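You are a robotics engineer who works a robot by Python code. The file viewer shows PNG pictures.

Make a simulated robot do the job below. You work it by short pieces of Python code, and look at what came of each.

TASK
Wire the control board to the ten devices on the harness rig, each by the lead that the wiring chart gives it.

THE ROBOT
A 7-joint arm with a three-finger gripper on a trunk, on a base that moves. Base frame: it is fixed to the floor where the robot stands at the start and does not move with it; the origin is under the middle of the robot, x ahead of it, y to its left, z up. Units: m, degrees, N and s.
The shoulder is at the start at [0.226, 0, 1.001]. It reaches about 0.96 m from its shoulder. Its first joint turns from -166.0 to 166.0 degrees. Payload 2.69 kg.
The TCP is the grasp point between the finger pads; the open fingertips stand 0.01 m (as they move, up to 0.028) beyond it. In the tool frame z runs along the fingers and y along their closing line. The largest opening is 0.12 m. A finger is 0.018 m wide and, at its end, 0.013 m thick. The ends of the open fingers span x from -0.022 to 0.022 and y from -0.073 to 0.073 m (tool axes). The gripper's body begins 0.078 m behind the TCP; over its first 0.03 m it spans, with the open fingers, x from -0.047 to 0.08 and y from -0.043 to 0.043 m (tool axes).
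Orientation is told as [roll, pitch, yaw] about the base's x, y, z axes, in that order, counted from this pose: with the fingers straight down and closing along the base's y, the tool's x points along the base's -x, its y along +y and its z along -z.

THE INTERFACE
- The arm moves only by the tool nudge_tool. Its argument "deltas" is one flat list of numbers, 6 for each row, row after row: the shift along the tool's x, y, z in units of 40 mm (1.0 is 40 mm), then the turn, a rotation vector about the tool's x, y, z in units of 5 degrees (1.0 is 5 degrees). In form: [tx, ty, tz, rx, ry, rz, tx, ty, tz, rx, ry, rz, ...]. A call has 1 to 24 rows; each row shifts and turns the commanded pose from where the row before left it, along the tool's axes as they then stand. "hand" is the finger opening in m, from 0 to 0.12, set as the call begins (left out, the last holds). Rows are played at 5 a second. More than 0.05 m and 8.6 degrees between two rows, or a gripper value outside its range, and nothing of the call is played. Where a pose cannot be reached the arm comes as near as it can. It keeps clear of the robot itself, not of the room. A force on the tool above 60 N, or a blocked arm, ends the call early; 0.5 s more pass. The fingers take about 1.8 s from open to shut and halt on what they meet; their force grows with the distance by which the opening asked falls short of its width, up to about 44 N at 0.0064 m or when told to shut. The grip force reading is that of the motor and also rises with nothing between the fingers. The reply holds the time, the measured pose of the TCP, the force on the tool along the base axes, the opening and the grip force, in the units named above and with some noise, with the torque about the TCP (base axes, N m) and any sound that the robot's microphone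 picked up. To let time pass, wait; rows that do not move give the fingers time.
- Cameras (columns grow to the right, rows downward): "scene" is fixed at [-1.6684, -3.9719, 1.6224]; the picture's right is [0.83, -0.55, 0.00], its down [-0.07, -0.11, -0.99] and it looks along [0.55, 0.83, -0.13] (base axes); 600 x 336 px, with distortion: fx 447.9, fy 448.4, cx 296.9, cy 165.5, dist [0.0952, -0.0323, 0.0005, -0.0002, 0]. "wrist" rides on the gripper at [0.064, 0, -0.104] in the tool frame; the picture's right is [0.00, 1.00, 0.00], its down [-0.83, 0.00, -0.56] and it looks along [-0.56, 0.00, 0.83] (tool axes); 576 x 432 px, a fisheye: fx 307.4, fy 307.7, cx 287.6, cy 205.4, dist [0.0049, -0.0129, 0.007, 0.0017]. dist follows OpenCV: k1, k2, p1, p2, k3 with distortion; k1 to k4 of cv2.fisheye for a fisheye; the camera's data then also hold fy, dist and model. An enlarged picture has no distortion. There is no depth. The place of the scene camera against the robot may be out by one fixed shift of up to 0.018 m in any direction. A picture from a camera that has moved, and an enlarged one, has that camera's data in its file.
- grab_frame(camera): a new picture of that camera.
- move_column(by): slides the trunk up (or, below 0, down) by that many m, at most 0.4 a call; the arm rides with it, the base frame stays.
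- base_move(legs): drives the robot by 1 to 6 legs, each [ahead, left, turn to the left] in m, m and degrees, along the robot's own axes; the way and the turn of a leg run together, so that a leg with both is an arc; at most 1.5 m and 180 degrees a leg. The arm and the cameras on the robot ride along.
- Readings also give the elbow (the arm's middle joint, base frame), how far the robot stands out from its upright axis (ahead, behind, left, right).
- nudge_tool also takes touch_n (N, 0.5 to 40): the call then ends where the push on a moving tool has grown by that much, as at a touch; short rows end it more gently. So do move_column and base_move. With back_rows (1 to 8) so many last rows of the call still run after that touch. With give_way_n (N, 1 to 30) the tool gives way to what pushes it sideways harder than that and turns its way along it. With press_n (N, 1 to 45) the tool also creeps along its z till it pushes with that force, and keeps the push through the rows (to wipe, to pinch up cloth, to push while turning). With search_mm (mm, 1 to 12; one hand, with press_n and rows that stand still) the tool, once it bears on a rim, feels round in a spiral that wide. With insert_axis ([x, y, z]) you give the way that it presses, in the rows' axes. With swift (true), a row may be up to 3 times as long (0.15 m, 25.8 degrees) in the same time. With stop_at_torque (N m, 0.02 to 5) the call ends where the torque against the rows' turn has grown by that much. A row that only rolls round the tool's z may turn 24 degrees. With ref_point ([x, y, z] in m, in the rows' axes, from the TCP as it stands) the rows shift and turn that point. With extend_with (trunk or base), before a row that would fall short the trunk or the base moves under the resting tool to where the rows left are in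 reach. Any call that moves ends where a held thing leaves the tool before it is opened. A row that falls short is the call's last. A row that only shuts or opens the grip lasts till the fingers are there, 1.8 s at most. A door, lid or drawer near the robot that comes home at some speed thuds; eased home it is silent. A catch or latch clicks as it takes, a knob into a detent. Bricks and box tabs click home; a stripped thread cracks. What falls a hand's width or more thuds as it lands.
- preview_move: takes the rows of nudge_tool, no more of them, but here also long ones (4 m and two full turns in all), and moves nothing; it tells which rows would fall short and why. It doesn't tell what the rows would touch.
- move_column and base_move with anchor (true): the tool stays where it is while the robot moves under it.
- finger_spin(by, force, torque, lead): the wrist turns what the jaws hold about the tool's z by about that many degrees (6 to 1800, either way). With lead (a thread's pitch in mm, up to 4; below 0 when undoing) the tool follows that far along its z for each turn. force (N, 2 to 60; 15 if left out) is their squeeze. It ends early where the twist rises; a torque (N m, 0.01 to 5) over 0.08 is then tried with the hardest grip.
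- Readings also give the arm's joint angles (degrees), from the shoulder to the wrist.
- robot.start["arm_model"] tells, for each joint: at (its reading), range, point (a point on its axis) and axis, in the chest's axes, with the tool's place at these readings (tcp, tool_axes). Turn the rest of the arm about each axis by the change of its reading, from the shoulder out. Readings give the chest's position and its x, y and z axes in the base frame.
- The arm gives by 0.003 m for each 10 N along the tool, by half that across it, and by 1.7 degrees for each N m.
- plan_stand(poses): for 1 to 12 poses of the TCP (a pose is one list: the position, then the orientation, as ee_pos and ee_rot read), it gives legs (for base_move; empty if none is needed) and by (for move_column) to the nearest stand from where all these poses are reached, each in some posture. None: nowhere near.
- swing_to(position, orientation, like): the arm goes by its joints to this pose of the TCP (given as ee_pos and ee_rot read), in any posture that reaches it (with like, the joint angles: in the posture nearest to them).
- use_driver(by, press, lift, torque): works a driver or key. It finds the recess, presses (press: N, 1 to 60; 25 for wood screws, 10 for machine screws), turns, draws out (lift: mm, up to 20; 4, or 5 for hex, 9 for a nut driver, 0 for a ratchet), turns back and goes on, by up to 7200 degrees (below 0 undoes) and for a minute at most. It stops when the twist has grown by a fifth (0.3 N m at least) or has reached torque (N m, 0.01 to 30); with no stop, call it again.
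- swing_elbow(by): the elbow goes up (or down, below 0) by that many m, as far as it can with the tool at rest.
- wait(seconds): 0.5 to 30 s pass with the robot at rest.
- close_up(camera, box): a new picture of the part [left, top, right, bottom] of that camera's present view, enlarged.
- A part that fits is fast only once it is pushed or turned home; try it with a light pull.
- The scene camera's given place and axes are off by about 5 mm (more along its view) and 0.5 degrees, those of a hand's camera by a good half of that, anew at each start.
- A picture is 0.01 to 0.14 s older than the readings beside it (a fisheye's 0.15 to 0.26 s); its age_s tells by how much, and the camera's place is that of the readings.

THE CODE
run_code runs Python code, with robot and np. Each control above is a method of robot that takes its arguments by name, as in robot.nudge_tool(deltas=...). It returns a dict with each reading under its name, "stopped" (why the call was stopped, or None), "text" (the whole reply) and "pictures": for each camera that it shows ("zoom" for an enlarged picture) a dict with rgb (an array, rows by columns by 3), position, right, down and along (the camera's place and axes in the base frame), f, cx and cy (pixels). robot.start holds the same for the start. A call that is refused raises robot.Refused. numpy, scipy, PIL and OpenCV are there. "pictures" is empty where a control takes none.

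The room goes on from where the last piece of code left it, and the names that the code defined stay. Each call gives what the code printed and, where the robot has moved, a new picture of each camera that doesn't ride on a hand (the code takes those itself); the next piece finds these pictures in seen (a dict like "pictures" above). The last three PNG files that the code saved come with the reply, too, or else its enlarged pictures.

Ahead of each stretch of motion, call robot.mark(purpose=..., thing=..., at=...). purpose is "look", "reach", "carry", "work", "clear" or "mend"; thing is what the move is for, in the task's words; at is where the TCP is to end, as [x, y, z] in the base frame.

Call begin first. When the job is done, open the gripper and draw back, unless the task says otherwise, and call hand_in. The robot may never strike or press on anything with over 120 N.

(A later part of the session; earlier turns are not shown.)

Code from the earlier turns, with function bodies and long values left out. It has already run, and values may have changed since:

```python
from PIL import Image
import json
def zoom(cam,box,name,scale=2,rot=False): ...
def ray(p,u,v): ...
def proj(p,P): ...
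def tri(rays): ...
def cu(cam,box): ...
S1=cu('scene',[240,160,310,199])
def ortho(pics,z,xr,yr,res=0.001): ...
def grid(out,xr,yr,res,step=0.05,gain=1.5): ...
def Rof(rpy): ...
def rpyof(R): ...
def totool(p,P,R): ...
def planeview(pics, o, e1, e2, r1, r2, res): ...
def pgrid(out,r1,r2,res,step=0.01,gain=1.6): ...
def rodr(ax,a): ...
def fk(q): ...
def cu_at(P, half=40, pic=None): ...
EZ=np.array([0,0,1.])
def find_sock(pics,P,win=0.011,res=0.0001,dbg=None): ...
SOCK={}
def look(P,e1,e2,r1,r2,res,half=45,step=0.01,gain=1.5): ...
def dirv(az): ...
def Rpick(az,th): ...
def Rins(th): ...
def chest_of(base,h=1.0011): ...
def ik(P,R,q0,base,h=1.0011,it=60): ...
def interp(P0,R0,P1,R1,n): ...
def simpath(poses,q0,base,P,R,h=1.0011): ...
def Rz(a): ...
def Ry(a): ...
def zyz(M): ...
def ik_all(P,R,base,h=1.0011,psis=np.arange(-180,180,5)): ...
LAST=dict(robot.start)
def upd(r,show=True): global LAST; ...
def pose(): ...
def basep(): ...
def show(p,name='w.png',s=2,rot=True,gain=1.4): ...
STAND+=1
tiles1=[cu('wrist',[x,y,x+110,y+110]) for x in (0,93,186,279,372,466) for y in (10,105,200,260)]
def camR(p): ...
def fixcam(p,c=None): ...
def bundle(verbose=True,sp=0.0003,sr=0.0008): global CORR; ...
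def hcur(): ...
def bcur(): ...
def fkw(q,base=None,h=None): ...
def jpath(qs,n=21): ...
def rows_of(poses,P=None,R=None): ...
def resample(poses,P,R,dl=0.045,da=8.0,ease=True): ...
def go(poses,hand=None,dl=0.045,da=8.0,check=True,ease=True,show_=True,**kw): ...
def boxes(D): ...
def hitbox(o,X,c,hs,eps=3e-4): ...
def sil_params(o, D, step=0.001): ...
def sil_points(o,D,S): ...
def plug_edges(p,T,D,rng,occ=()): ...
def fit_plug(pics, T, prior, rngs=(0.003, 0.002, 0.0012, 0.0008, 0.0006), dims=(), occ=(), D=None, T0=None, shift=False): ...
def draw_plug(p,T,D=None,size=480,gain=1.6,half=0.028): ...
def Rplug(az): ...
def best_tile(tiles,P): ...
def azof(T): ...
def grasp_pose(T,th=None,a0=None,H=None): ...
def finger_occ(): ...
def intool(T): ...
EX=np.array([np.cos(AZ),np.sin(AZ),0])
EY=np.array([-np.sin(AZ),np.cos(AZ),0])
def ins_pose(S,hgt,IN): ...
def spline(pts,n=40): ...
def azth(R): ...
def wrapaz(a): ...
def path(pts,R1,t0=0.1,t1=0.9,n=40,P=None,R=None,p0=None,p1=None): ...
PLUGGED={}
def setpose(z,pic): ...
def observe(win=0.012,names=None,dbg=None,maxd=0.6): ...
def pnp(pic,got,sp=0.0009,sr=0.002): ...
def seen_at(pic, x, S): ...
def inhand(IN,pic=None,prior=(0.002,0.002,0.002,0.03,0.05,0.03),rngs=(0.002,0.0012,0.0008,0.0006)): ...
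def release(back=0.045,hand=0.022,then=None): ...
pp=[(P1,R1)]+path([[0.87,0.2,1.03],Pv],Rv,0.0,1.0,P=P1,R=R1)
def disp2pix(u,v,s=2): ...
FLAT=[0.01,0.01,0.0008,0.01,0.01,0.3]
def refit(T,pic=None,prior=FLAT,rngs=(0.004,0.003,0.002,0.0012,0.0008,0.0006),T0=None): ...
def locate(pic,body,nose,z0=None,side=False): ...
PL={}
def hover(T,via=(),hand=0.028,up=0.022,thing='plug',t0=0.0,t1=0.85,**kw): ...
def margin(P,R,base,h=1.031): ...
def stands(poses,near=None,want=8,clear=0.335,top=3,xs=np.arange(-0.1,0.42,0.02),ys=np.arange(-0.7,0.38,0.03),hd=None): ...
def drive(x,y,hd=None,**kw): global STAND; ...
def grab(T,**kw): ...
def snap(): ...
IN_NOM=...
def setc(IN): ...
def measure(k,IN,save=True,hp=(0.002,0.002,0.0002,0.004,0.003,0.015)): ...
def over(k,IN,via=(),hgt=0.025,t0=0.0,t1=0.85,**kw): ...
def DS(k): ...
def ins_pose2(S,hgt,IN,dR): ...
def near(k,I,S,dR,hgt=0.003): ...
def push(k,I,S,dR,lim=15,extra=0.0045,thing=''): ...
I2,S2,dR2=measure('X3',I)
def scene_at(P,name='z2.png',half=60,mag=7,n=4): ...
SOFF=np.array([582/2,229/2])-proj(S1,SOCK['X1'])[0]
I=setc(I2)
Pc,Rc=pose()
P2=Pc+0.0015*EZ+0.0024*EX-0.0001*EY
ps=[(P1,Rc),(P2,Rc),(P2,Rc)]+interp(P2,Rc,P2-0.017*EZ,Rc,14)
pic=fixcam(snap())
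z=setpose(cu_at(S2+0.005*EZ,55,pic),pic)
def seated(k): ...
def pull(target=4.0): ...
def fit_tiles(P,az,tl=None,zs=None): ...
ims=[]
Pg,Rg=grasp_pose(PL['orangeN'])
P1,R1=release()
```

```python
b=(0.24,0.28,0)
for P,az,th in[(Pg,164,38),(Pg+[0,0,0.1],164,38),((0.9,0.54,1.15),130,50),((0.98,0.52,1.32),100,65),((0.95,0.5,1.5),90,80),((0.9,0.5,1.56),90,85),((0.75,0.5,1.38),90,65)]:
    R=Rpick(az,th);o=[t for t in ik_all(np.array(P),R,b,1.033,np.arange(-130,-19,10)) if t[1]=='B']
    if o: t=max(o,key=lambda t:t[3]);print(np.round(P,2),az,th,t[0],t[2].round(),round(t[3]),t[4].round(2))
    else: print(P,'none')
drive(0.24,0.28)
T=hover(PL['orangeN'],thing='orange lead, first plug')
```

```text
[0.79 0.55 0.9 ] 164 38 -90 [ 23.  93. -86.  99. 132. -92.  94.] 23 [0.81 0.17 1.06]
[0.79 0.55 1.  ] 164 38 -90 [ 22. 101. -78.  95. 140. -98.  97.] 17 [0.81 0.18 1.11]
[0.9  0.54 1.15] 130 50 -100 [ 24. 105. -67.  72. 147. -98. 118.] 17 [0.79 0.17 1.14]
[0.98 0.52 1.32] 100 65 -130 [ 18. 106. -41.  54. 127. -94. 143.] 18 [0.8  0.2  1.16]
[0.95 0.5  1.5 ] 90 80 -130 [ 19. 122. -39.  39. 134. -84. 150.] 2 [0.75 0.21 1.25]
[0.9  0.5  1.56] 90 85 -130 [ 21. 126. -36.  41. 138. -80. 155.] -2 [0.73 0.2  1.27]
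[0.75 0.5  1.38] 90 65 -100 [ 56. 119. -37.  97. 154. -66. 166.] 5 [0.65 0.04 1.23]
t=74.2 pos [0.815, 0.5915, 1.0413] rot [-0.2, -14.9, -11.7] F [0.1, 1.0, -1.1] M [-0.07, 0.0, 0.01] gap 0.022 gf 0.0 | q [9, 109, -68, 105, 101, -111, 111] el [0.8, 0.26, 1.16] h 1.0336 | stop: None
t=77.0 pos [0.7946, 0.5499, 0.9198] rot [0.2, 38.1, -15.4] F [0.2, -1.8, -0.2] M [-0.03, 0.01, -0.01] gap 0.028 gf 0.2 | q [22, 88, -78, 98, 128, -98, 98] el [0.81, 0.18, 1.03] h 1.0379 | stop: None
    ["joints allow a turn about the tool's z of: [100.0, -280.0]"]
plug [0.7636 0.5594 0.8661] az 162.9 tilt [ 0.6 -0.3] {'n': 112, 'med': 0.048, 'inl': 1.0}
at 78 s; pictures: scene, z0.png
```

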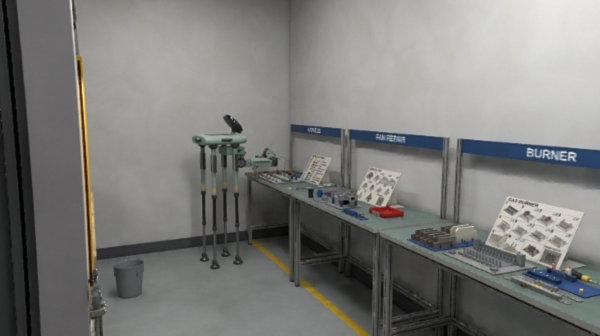

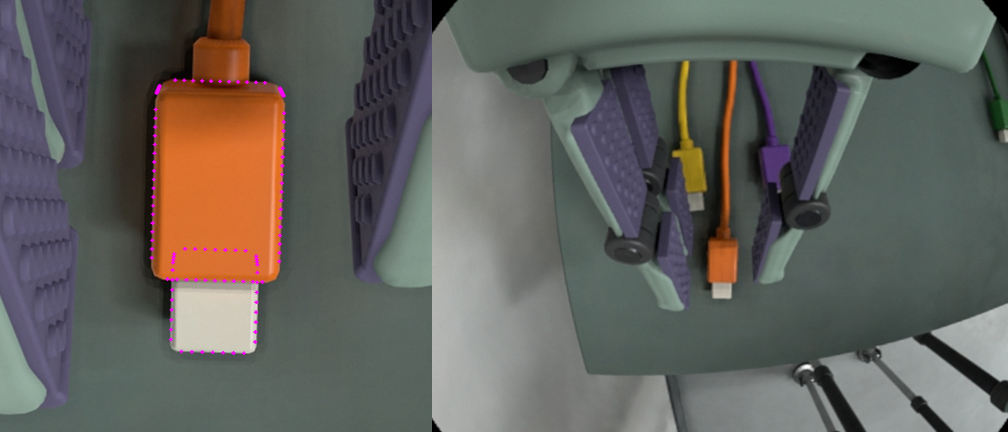

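```python
IN=grab(T)
print(IN[0]@IN_NOM[1])
p=zoom('scene',[235,150,305,189],'z1.png',1.5)
```

```text
touch dz 0.4 stopped in row 11: t
t=82.3 pos [0.7898, 0.5515, 0.8963] rot [0.3, 38.0, -16.7] F [1.4, 1.1, 2.8] M [0.0, 0.02, 0.0] gap 0.016 gf 43.9 | q [23, 86, -80, 100, 126, -96, 99] el [0.81, 0.17, 1.02] h 1.038 | stop: None
    ['mean force: [-0.07, 0.22, 0.25]', "joints allow a turn about the tool's z of: [100.0, -280.0]"]
plug [0.7635 0.5609 0.8666] az 162.5 tilt [ 0.4 -0.1] {'n': 80, 'med': 0.047, 'inl': 0.97}
in hand [ 3.73  1.18 40.58] rot [ 0.1 -0.4 -0.6]
[ 0.0279 -0.0012 -0.0297]
at 82 s; pictures: scene, z0.png, z1.png
```

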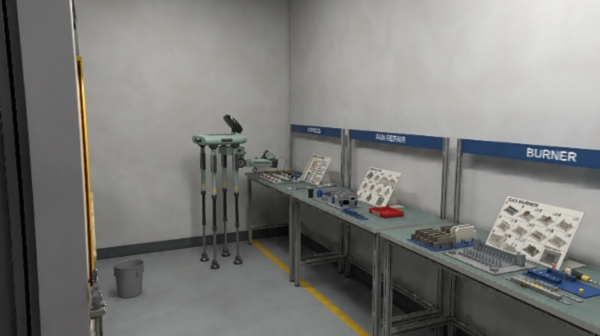

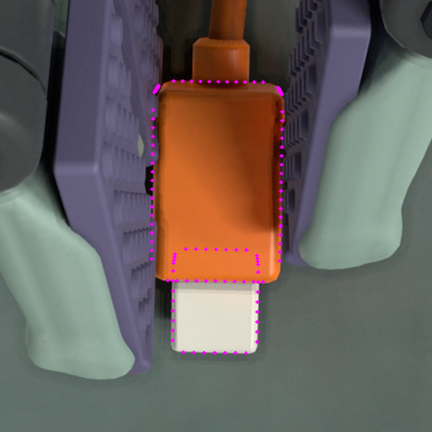

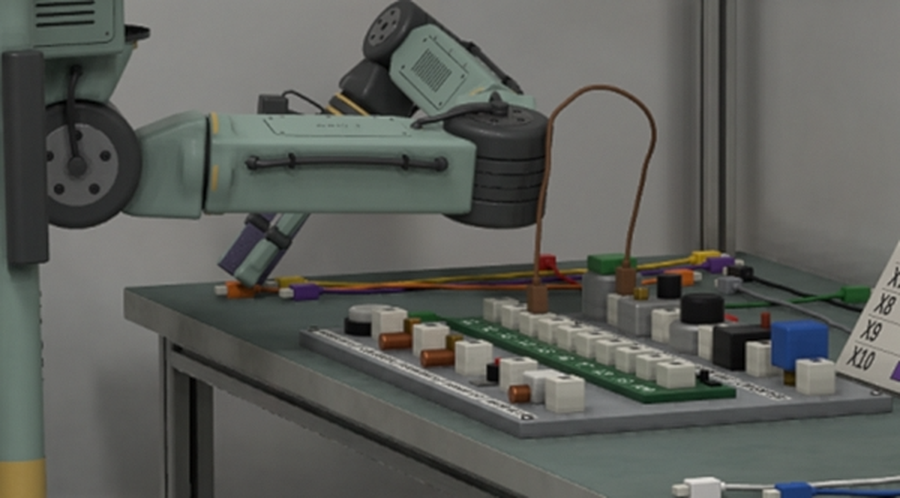

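```python
IN=setc((IN[0],IN_NOM[1]))
robot.mark(purpose='carry',thing='orange lead to the spark unit',at=ins_pose(SOCK['spark'],-0.01,IN)[0].tolist())
Pc,Rc=pose()
r=go(path([Pc+[0.005,0,0.05],[0.84,0.54,1.08],[0.94,0.53,1.25],[0.93,0.52,1.38]],Rpick(95,70),0.15,1.0),dl=0.04)
p=zoom('scene',[215,115,325,195],'z1.png',2)
```

```text
t=85.9 pos [0.9272, 0.522, 1.3811] rot [0.3, 69.7, -85.0] F [-0.1, -0.5, 0.0] M [0.03, -0.03, 0.02] gap 0.016 gf 43.7 | q [28, 112, -44, 65, 138, -80, 152] el [0.77, 0.15, 1.19] h 1.0308 | stop: None
    ["joints allow a turn about the tool's z of: [30.0, -330.0]"]
at 86 s; pictures: scene, z1.png
```

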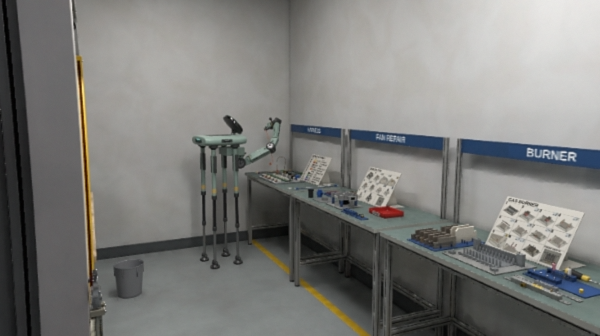

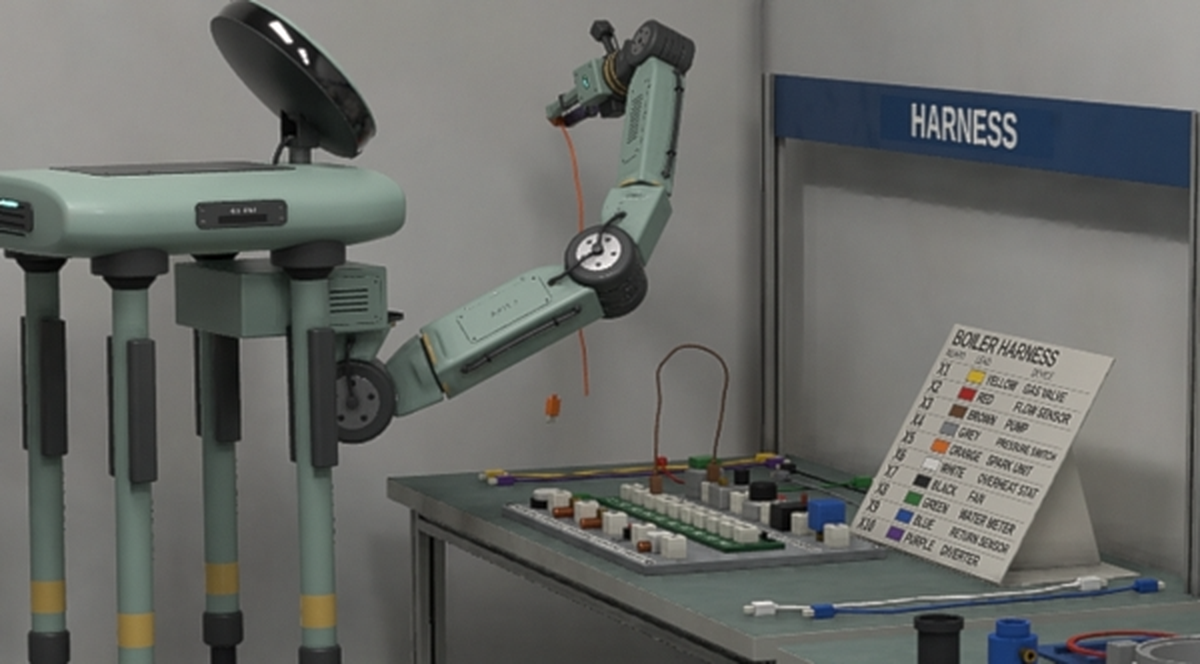

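```python
ims=[]
for i in range(4):
    r=upd(robot.wait(seconds=0.7),False)
    p=cu('scene',[250,135,300,180]);ims.append(p['rgb'][:,200:400]);print(p['age_s'])
Image.fromarray(np.hstack(ims)).resize((1400,581),Image.LANCZOS).save('z1.png')
```

```text
0.05
0.103
0.075
0.108
at 92 s; pictures: scene, z1.png
```

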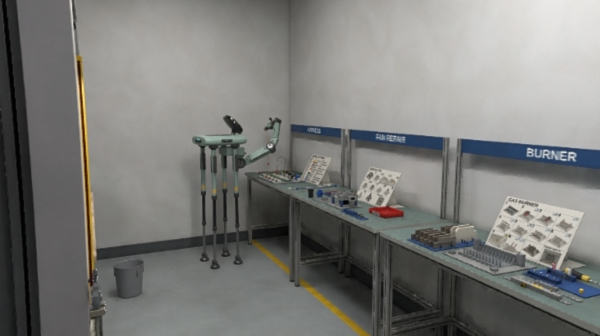

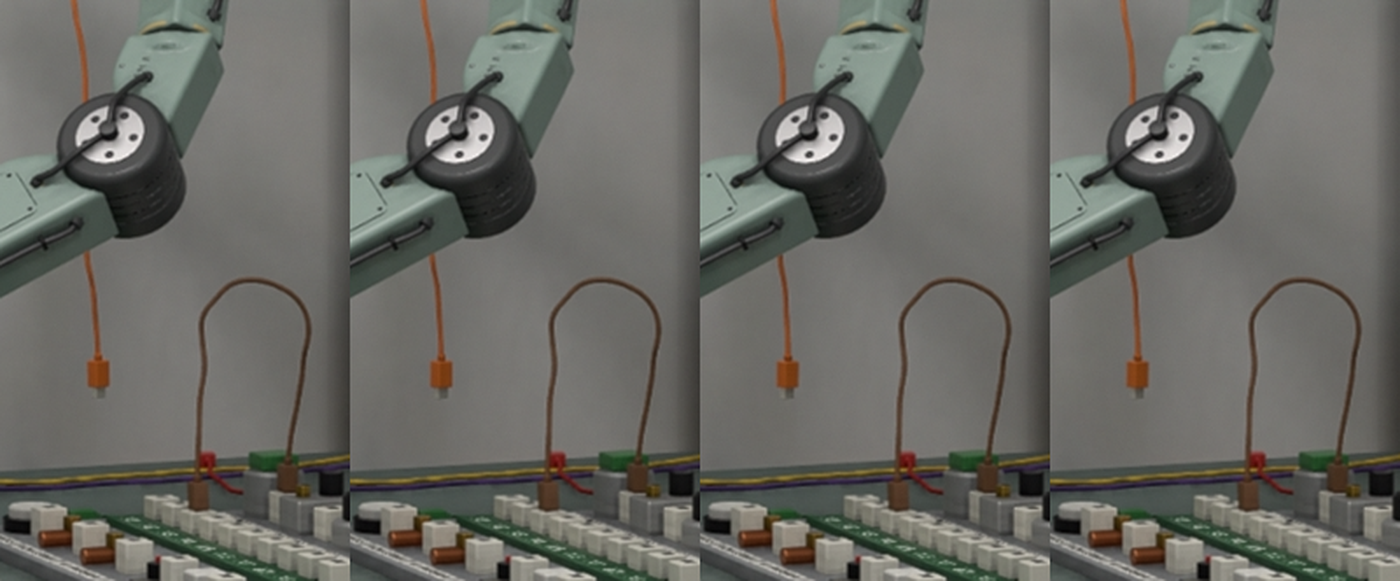

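```python
b=(0.06,-0.42,0)
for P,az,th in[((0.76,-0.3,1.36),88,70),((0.785,-0.425,1.30),80,70),((0.81,-0.35,1.2),80,55),((0.85,-0.24,1.03),80,30)]:
    R=Rpick(az,th);o=[t for t in ik_all(np.array(P),R,b,1.033,np.arange(-130,-19,10)) if t[1]=='B']
    if o: t=max(o,key=lambda t:t[3]);print(np.round(P,2),az,th,t[0],t[2].round(),round(t[3]),t[4].round(2))
    else: print(P,'none')
r=upd(robot.base_move(legs=[[-0.22,-0.08,0],[0.02,-0.58,0]]));STAND+=1
print(bcur())
p=zoom('scene',[235,115,345,195],'z1.png',2)
```

```text
[ 0.76 -0.3   1.36] 88 70 -130 [ 40. 104. -37.  71. 135. -86. 153.] 19 [ 0.56 -0.62  1.15]
[ 0.78 -0.42  1.3 ] 80 70 -130 [ 53.  98. -40.  74. 137. -88. 146.] 26 [ 0.51 -0.69  1.11]
[ 0.81 -0.35  1.2 ] 80 55 -120 [ 49.  96. -48.  82. 126. -87. 149.] 23 [ 0.54 -0.67  1.09]
[ 0.85 -0.24  1.03] 80 30 -90 [ 37. 105. -76.  84. 118. -79. 151.] 19 [ 0.58 -0.6   1.13]
t=98.2 pos [0.7309, -0.1324, 1.3798] rot [0.3, 69.7, -84.9] F [-0.7, -0.4, 0.4] M [-0.02, -0.01, 0.0] gap 0.016 gf 43.8 | q [28, 112, -44, 65, 138, -80, 152] el [0.57, -0.51, 1.19] h 1.0322 | stop: None
[ 0.0448 -0.3757  0.0057]
at 98 s; pictures: scene, z1.png
```

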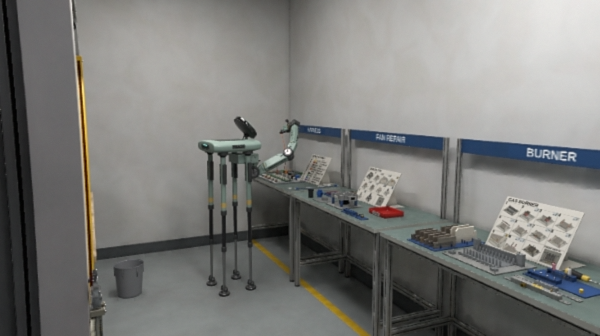

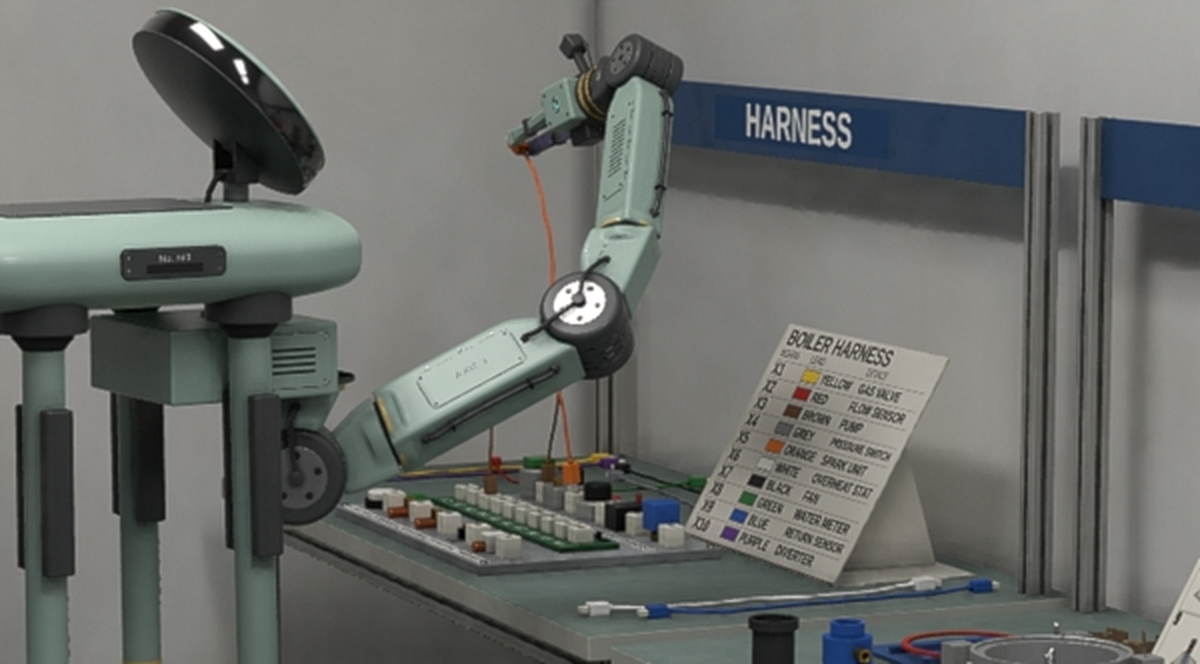

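```python
r=go(path([[0.76,-0.32,1.37],[0.775,-0.415,1.31]],Rpick(80,70),0,1),dl=0.03)
r=upd(robot.wait(seconds=1.0),False)
p=zoom('scene',[260,135,340,200],'z1.png',2)
def scene_px(p,P): 
    q=proj(S1,P)[0]+SOFF;o,d=ray(S1,*q);return proj(p,o+d)[0]
for P in([0.76,-0.49,0.86],[0.76,-0.49,0.90],[0.775,-0.415,1.31],SOCK['water'],SOCK['div']):print(scene_px(p,P)*2)
```

```text
t=104.4 pos [0.7715, -0.4148, 1.3139] rot [-0.3, 69.8, -100.3] F [-0.3, -0.3, -0.4] M [-0.02, 0.0, 0.02] gap 0.016 gf 44.1 | q [53, 99, -37, 66, 136, -94, 144] el [0.5, -0.64, 1.12] h 1.0319 | stop: None
    ["joints allow a turn about the tool's z of: [40.0, -320.0]"]
[644.0577 529.9608]
[644.1897 487.973 ]
[613.0969  46.0912]
[385.3728 456.5851]
[585.8295 442.2337]
at 106 s; pictures: scene, z1.png
```

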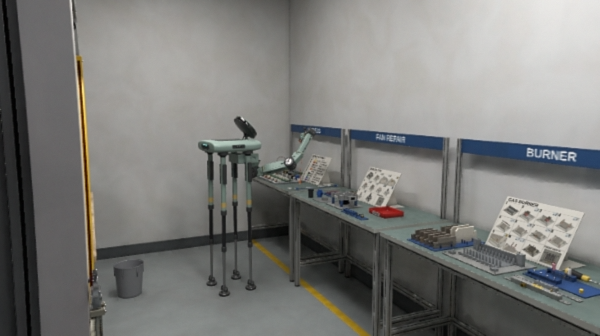

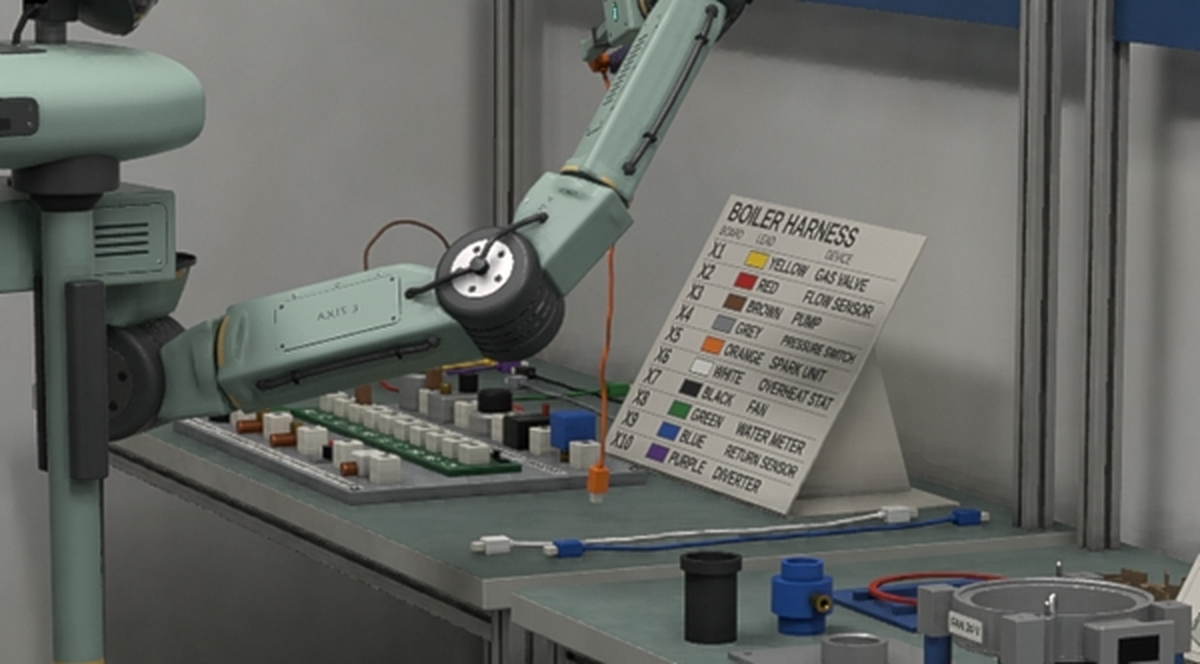

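```python
o,d=ray(p,597/2,485/2);sc=dict(S1,f=447.9,fy=448.4,cx=296.9,cy=165.5);a,b=proj(sc,o+d)[0]
ims=[cu('scene',[a-10,b-5.5,a+10,b+5.5]) for _ in range(4)];av=np.mean([q['rgb'].astype(float) for q in ims],0)
u,v=proj(ims[0],o+d)[0].round().astype(int);c=av[v-45:v+45,u-45:u+45]
Image.fromarray(np.clip(c*1.3,0,255).astype(np.uint8)).resize((630,630),Image.BICUBIC).save('z0.png');print(ims[0]['f'])
show(snap(),s=1.2)
```

```text
7014.8
at 108 s; pictures: z0.png, w.png
```

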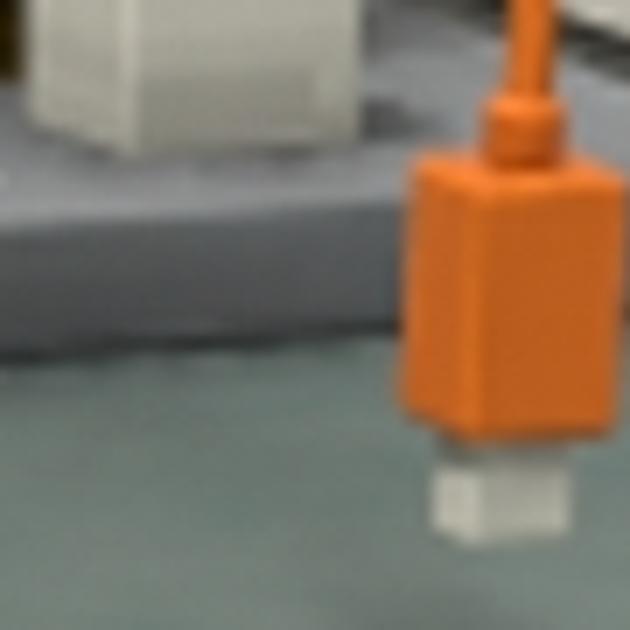

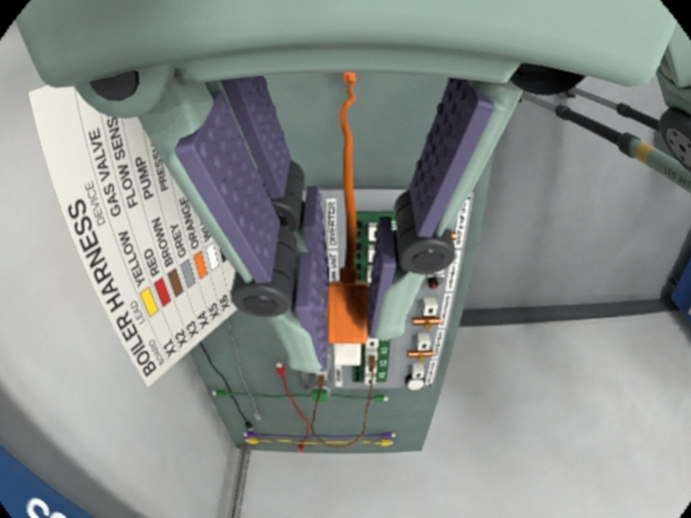

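```python
r=go(path([[0.79,-0.354,1.265],[0.81,-0.286,1.21],[0.828,-0.22,1.12],[0.84,-0.185,1.05]],Rpick(82,30),0.2,1.0),dl=0.025)
r=upd(robot.wait(seconds=0.5),False)
p=zoom('scene',[275,155,335,195],'z1.png',2)
```

```text
t=111.7 pos [0.8432, -0.1832, 1.0468] rot [0.2, 30.1, -98.1] F [0.0, -0.3, -0.3] M [0.01, 0.04, 0.01] gap 0.016 gf 43.5 | q [32, 101, -70, 79, 113, -85, 151] el [0.59, -0.53, 1.12] h 1.0317 | stop: None
    ["joints allow a turn about the tool's z of: [30.0, -320.0]"]
at 112 s; pictures: scene, z1.png
```

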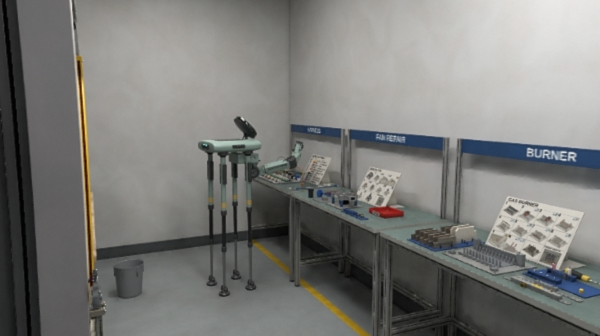

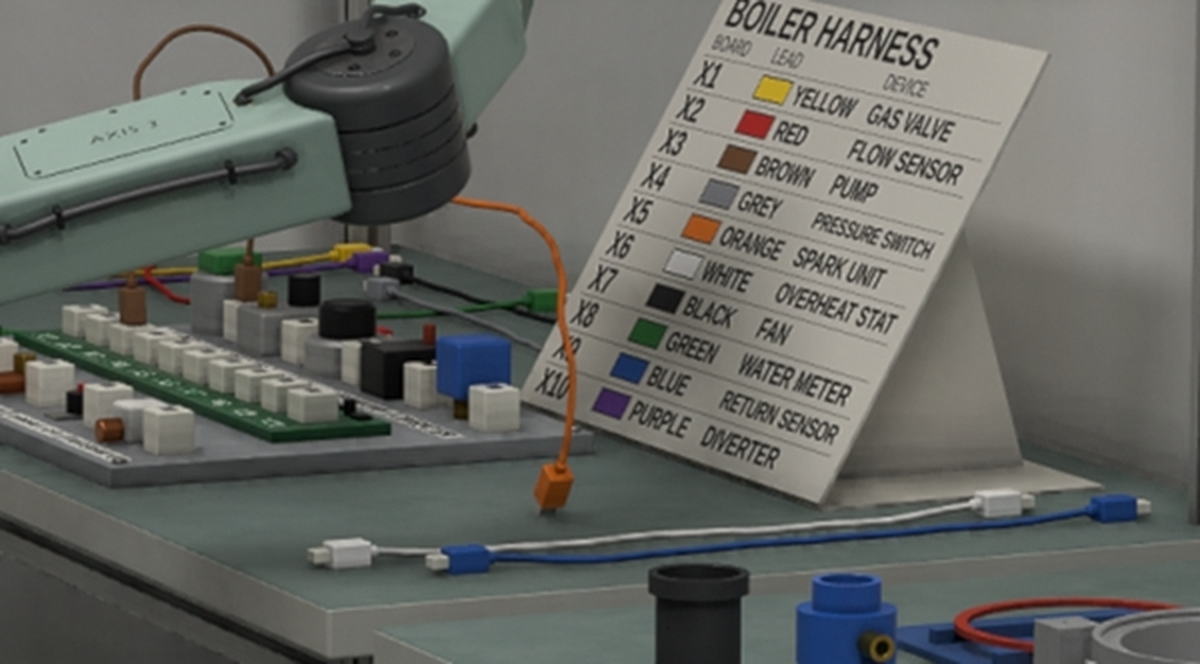

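```python
r=go(path([[0.848,-0.13,1.005],[0.852,-0.075,0.98]],Rpick(82,42),0.0,1.0),dl=0.02)
r=upd(robot.wait(seconds=0.5),False)
p=zoom('scene',[275,155,335,195],'z1.png',2)
```

```text
t=114.2 pos [0.8509, -0.0776, 0.9817] rot [0.0, 42.3, -97.9] F [-0.9, -0.3, 0.3] M [0.01, -0.02, -0.01] gap 0.016 gf 43.9 | q [26, 92, -74, 82, 108, -68, 154] el [0.61, -0.5, 1.05] h 1.0283 | stop: None
    ["joints allow a turn about the tool's z of: [20.0, -320.0]"]
at 115 s; pictures: scene, z1.png
```

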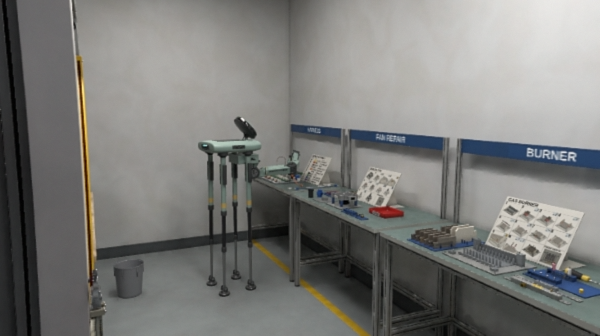

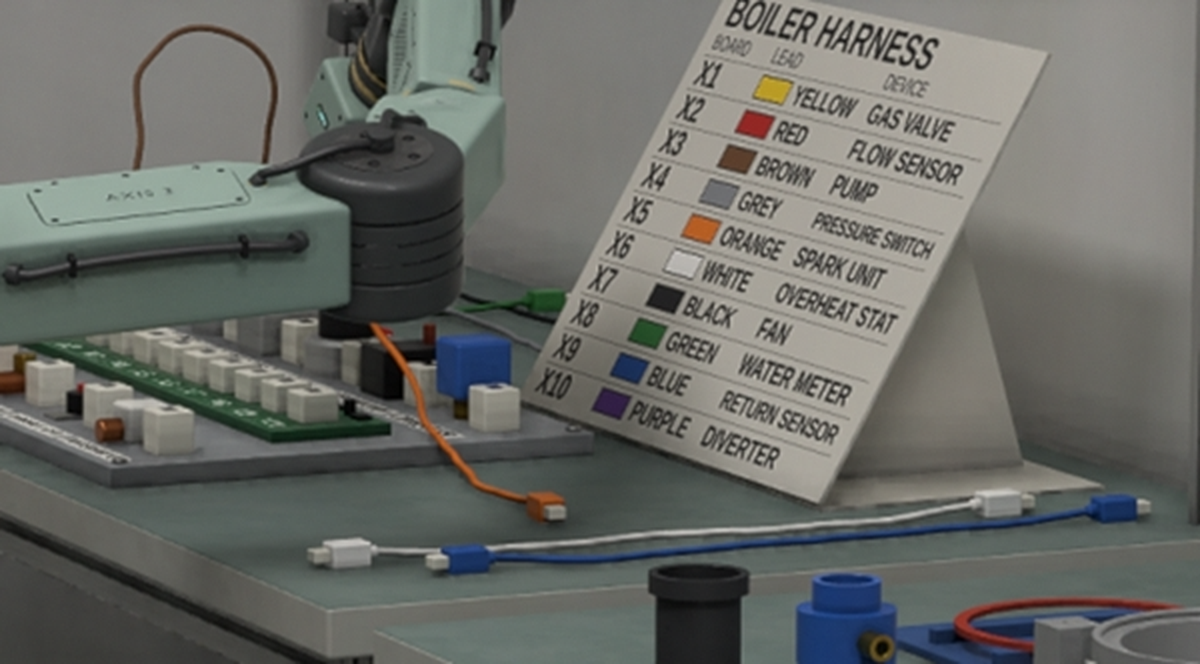

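```python
I,S,dR=over('spark',IN,via=[[0.85,-0.10,0.995]],t0=0.0,t1=0.9)
p=zoom('scene',[275,155,335,195],'z1.png',1.5)
```

```text
t=118.8 pos [0.8556, -0.1333, 0.9633] rot [-0.6, -52.1, -9.1] F [-0.5, 0.3, -0.4] M [0.04, 0.01, 0.01] gap 0.016 gf 43.6 | q [19, 107, -92, 105, 54, -90, 97] el [0.61, -0.45, 1.14] h 1.0325 | stop: None
    ["joints allow a turn about the tool's z of: [160.0, -270.0]"]
in hand [ 3.94  1.24 39.96] rot [ 0.  -0.  -0.4] {'n': 80, 'med': 0.034, 'inl': 0.95}
pnp ['gas', 'fan', 'spark', 'div'] [0.03 0.16 0.3  0.06] | block-pnp [ 0.44  0.11 -0.54] 87 0.97 | tip-pnp [ 1.3   0.68 25.09]
at 119 s; pictures: scene, z0.png, z1.png
```

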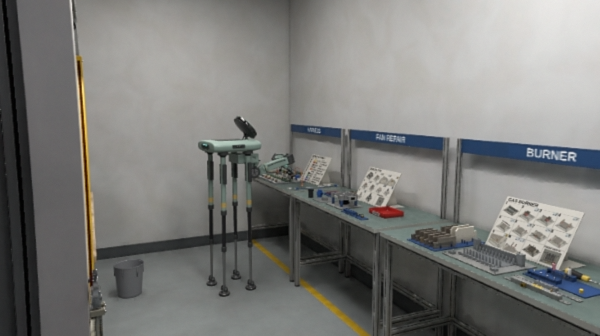

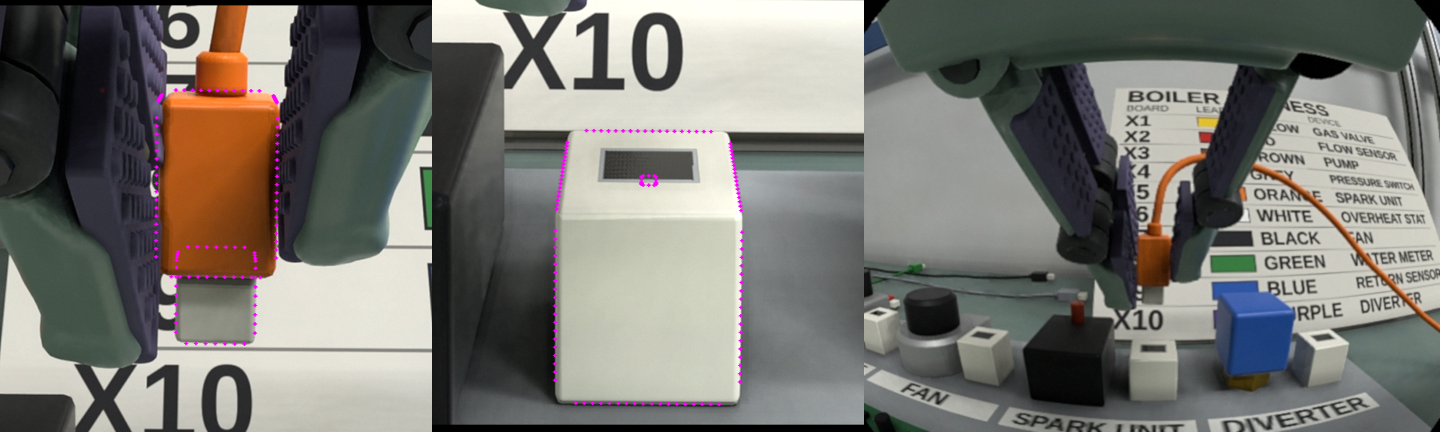

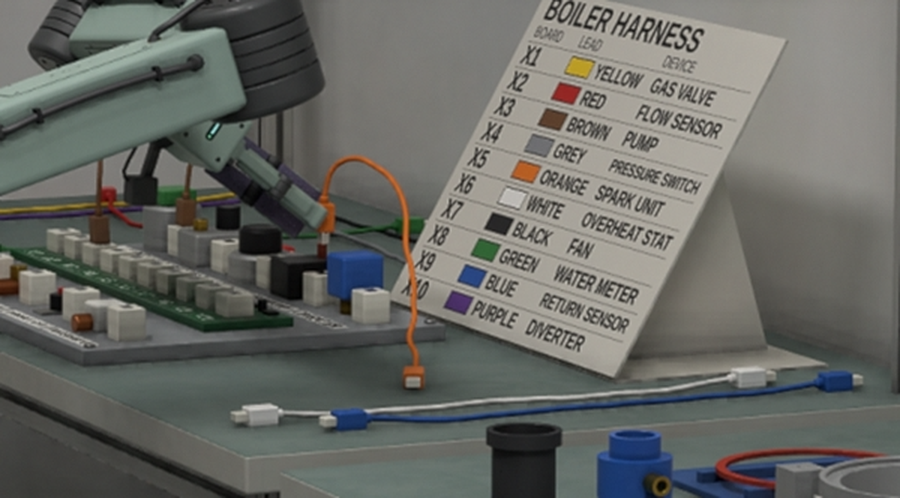

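```python
I,S,dR=near('spark',I,S,dR)
ok=push('spark',I,S,dR,thing='orange plug into the spark unit');print(ok)
```

```text
in hand [ 3.94  1.3  39.99] rot [ 0.  -0.  -0.6] {'n': 80, 'med': 0.048, 'inl': 1.0}
pnp ['fan', 'spark', 'div'] [0.06 0.2  0.06] | block-pnp [ 0.67 -0.21 -0.6 ] 52 0.88 | tip-pnp [ 0.53 -0.23  2.15]
t=124.6 pos [0.8546, -0.1338, 0.9285] rot [-0.9, -53.1, -8.4] F [2.3, 4.2, 8.5] M [0.05, -0.32, 0.1] gap 0.0163 gf 44.2 | q [19, 104, -95, 107, 49, -90, 100] el [0.61, -0.46, 1.12] h 1.0328 | stop: None
    ['mean force: [2.19, 2.95, 9.43]', "joints allow a turn about the tool's z of: [150.0, -280.0]", 'heard: snap']
tip depth mm 9.6
True
at 125 s; pictures: scene, z0.png, z1.png
```

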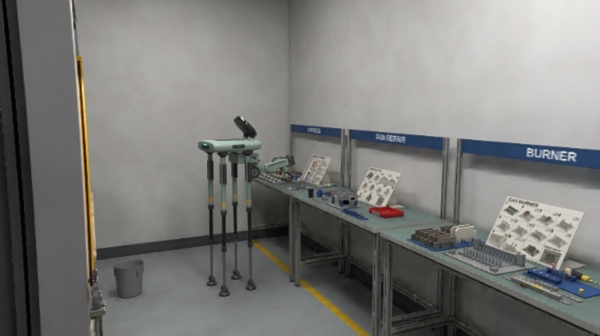

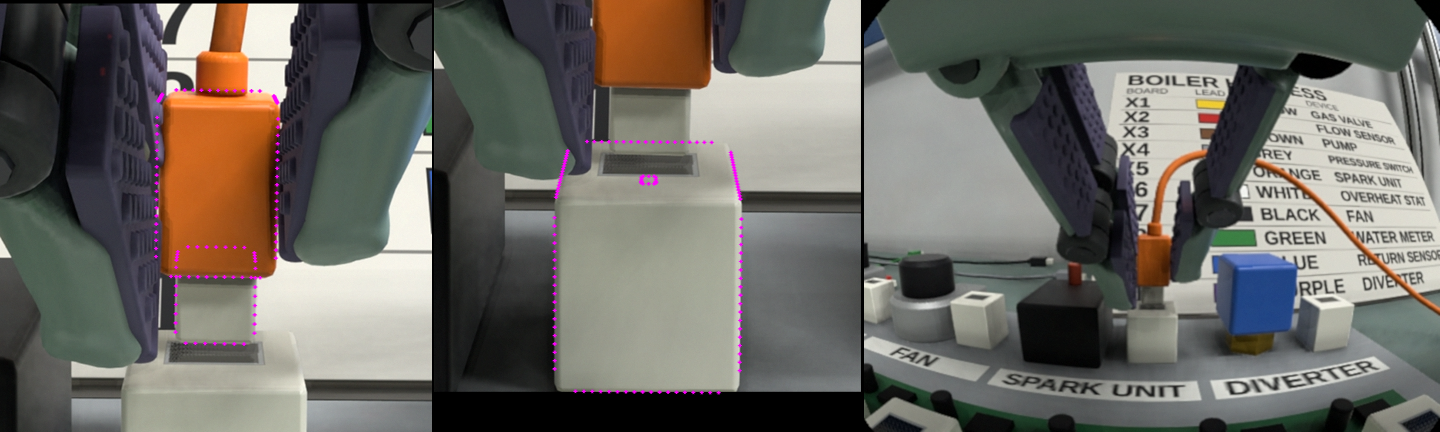

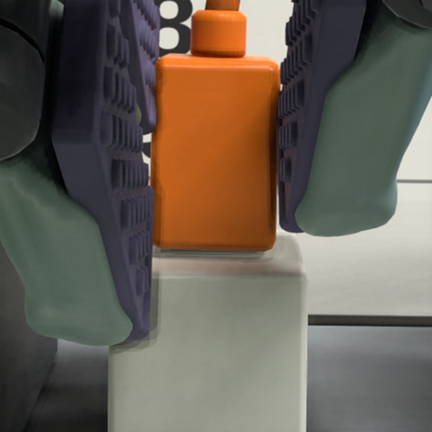

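```python
def gap_pic(S,name='z1.png'):
    pic=fixcam(snap());z=setpose(cu_at(S+0.002*EZ,30,pic),pic);return np.clip(z['rgb'][::-1,::-1]*1.4,0,255).astype(np.uint8)
a=gap_pic(S)
Pc,Rc=pose()
r=upd(robot.nudge_tool(deltas=rows_of(interp(Pc,Rc,Pc-0.0035*EZ+0.0005*EY,Rc,3))+[0.]*12))
Image.fromarray(np.hstack([a,gap_pic(S)])).save('z1.png')
```

```text
t=125.7 pos [0.854, -0.134, 0.9276] rot [-1.4, -53.3, -8.4] F [-2.5, 0.8, 14.5] M [-0.08, -0.41, 0.02] gap 0.0163 gf 43.4 | q [18, 104, -95, 107, 49, -90, 100] el [0.61, -0.46, 1.12] h 1.0329 | stop: None
    ['mean force: [-1.46, 0.16, 14.37]', "joints allow a turn about the tool's z of: [150.0, -280.0]"]
at 126 s; pictures: scene, z1.png
```

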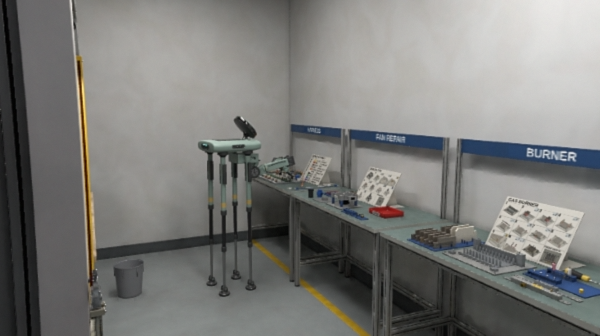

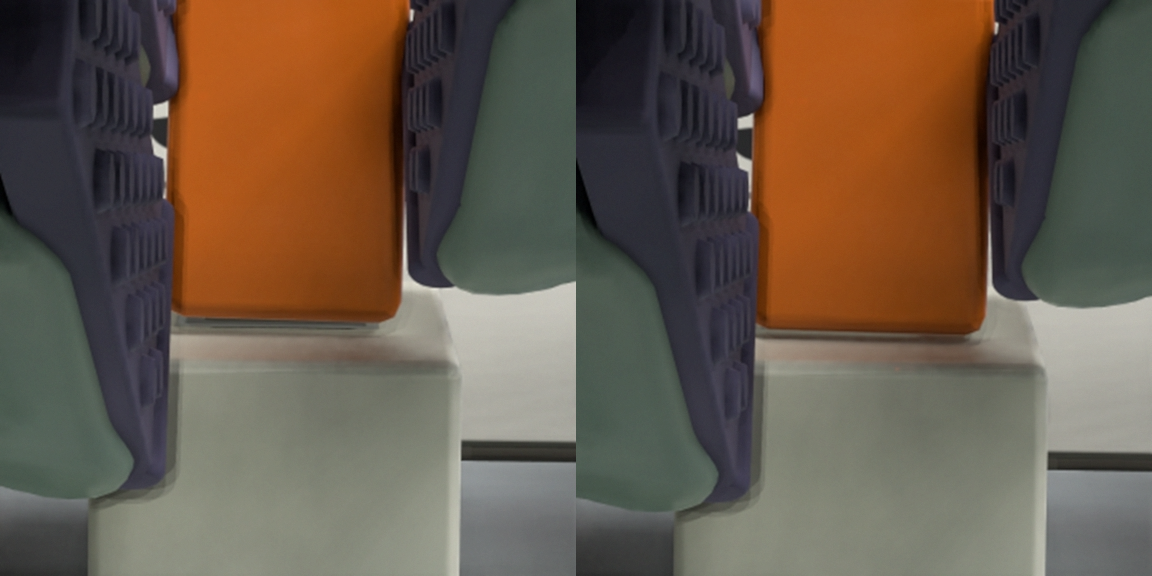

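```python
PLUGGED['spark']='orange'
f=pull();a=gap_pic(S)
assert f>2
P1,R1=release(hand=0.0195)
robot.mark(purpose='reach',thing='orange lead, second plug',at=[0.76,-0.43,0.896])
pp=[(P1,R1)]+path([[0.77,-0.17,1.02],[0.72,-0.33,1.04]],Rpick(235,12),0.0,1.0,P=P1,R=R1)
r=go(pp)
r=upd(robot.wait(seconds=0.5),False)
pic=fixcam(snap());show(pic);Image.fromarray(a).resize((300,300)).save('z1.png')
```

```text
pull -2.6 N after 8.3 mm, rose 1.7 mm
Traceback (most recent call last):
  File "code59", line 4, in <module>
    assert f>2
           ^^^
AssertionError
at 127 s; pictures: scene, 446_zoom.png
```

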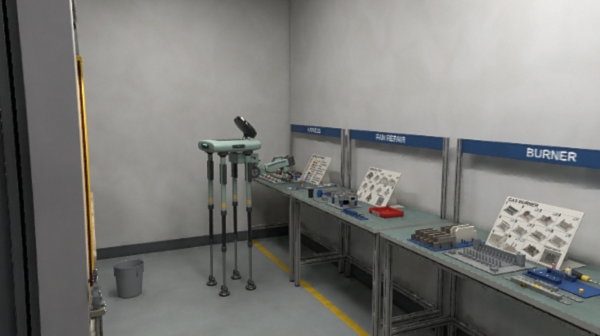

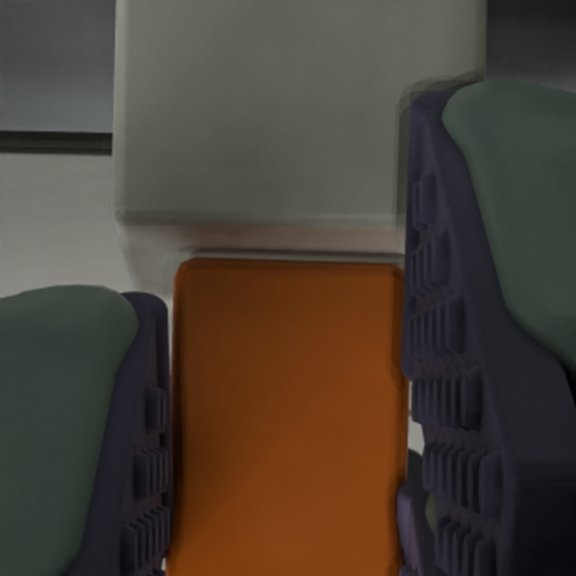

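```python
f=pull(4.5);a=gap_pic(S);print(LAST['text'])
Image.fromarray(a).save('z1.png')
```

```text
pull 7.5 N after 3.2 mm, rose -1.7 mm
time_s: 128.3
ee_pos: [0.8553, -0.1333, 0.9276]
ee_rot: [-1.7, -51.7, -8.1]
wrist_force: [-0.7, -0.2, -7.5]
mean force: [-0.95, 0.57, -7.47]
moment: [0.05, 0.28, 0.01]
finger_gap: 0.0163
grip_force: 43.7
joint angles: [18.7, 103.9, -94.2, 106.0, 51.1, -90.1, 98.6]
elbow: [0.6128, -0.4553, 1.1173]
joints allow a turn about the tool's z of: [150.0, -280.0]
trunk travel left (down, up): [-0.608, 0.005]
robot x, y, heading: [0.0412, -0.3763, -0.3]
stands out: [0.849, 0.306, 0.319, 0.306]
chest position: [0.1718, -0.3762, 1.0329]
chest axes: [[1.0, 0.0, -0.0007], [0.0, 1.0, -0.0002], [0.0007, 0.0002, 1.0]]
at 128 s; pictures: scene, z1.png
```

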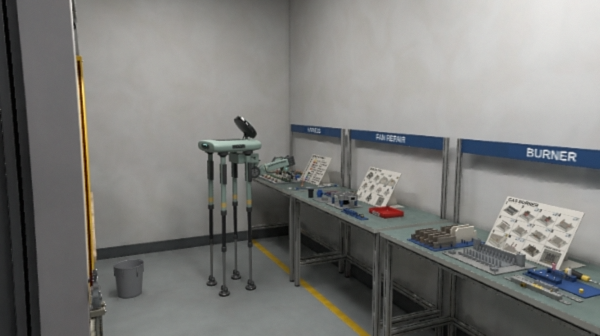

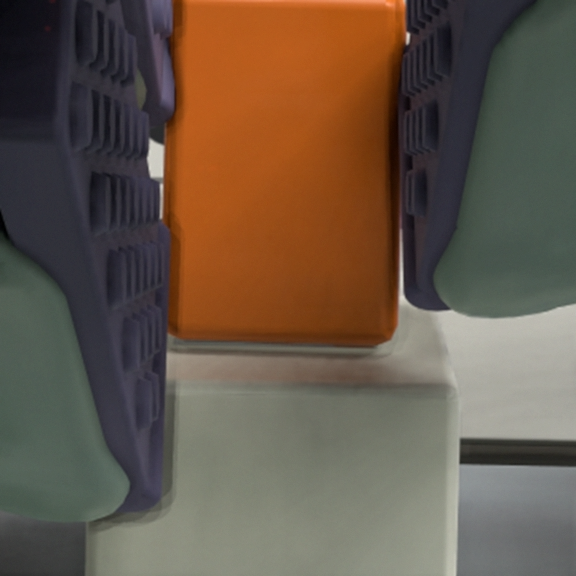

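```python
P1,R1=release(hand=0.0195)
a=gap_pic(S)
robot.mark(purpose='reach',thing='orange lead, second plug',at=[0.76,-0.43,0.896])
pp=[(P1,R1)]+path([[0.77,-0.17,1.02],[0.72,-0.33,1.04]],Rpick(235,12),0.0,1.0,P=P1,R=R1)
r=go(pp)
r=upd(robot.wait(seconds=0.5),False)
pic=fixcam(snap());show(pic);Image.fromarray(a).resize((400,400)).save('z1.png')
```

```text
t=133.4 pos [0.7192, -0.3338, 1.0402] rot [-0.4, 11.2, 55.0] F [0.4, 0.3, 0.1] M [-0.02, 0.0, -0.01] gap 0.02 gf 0.1 | q [43, 112, -74, 95, 114, -114, 4] el [0.54, -0.58, 1.17] h 1.0324 | stop: None
    ["joints allow a turn about the tool's z of: [170.0, -170.0]"]
at 134 s; pictures: scene, w.png, z1.png
```

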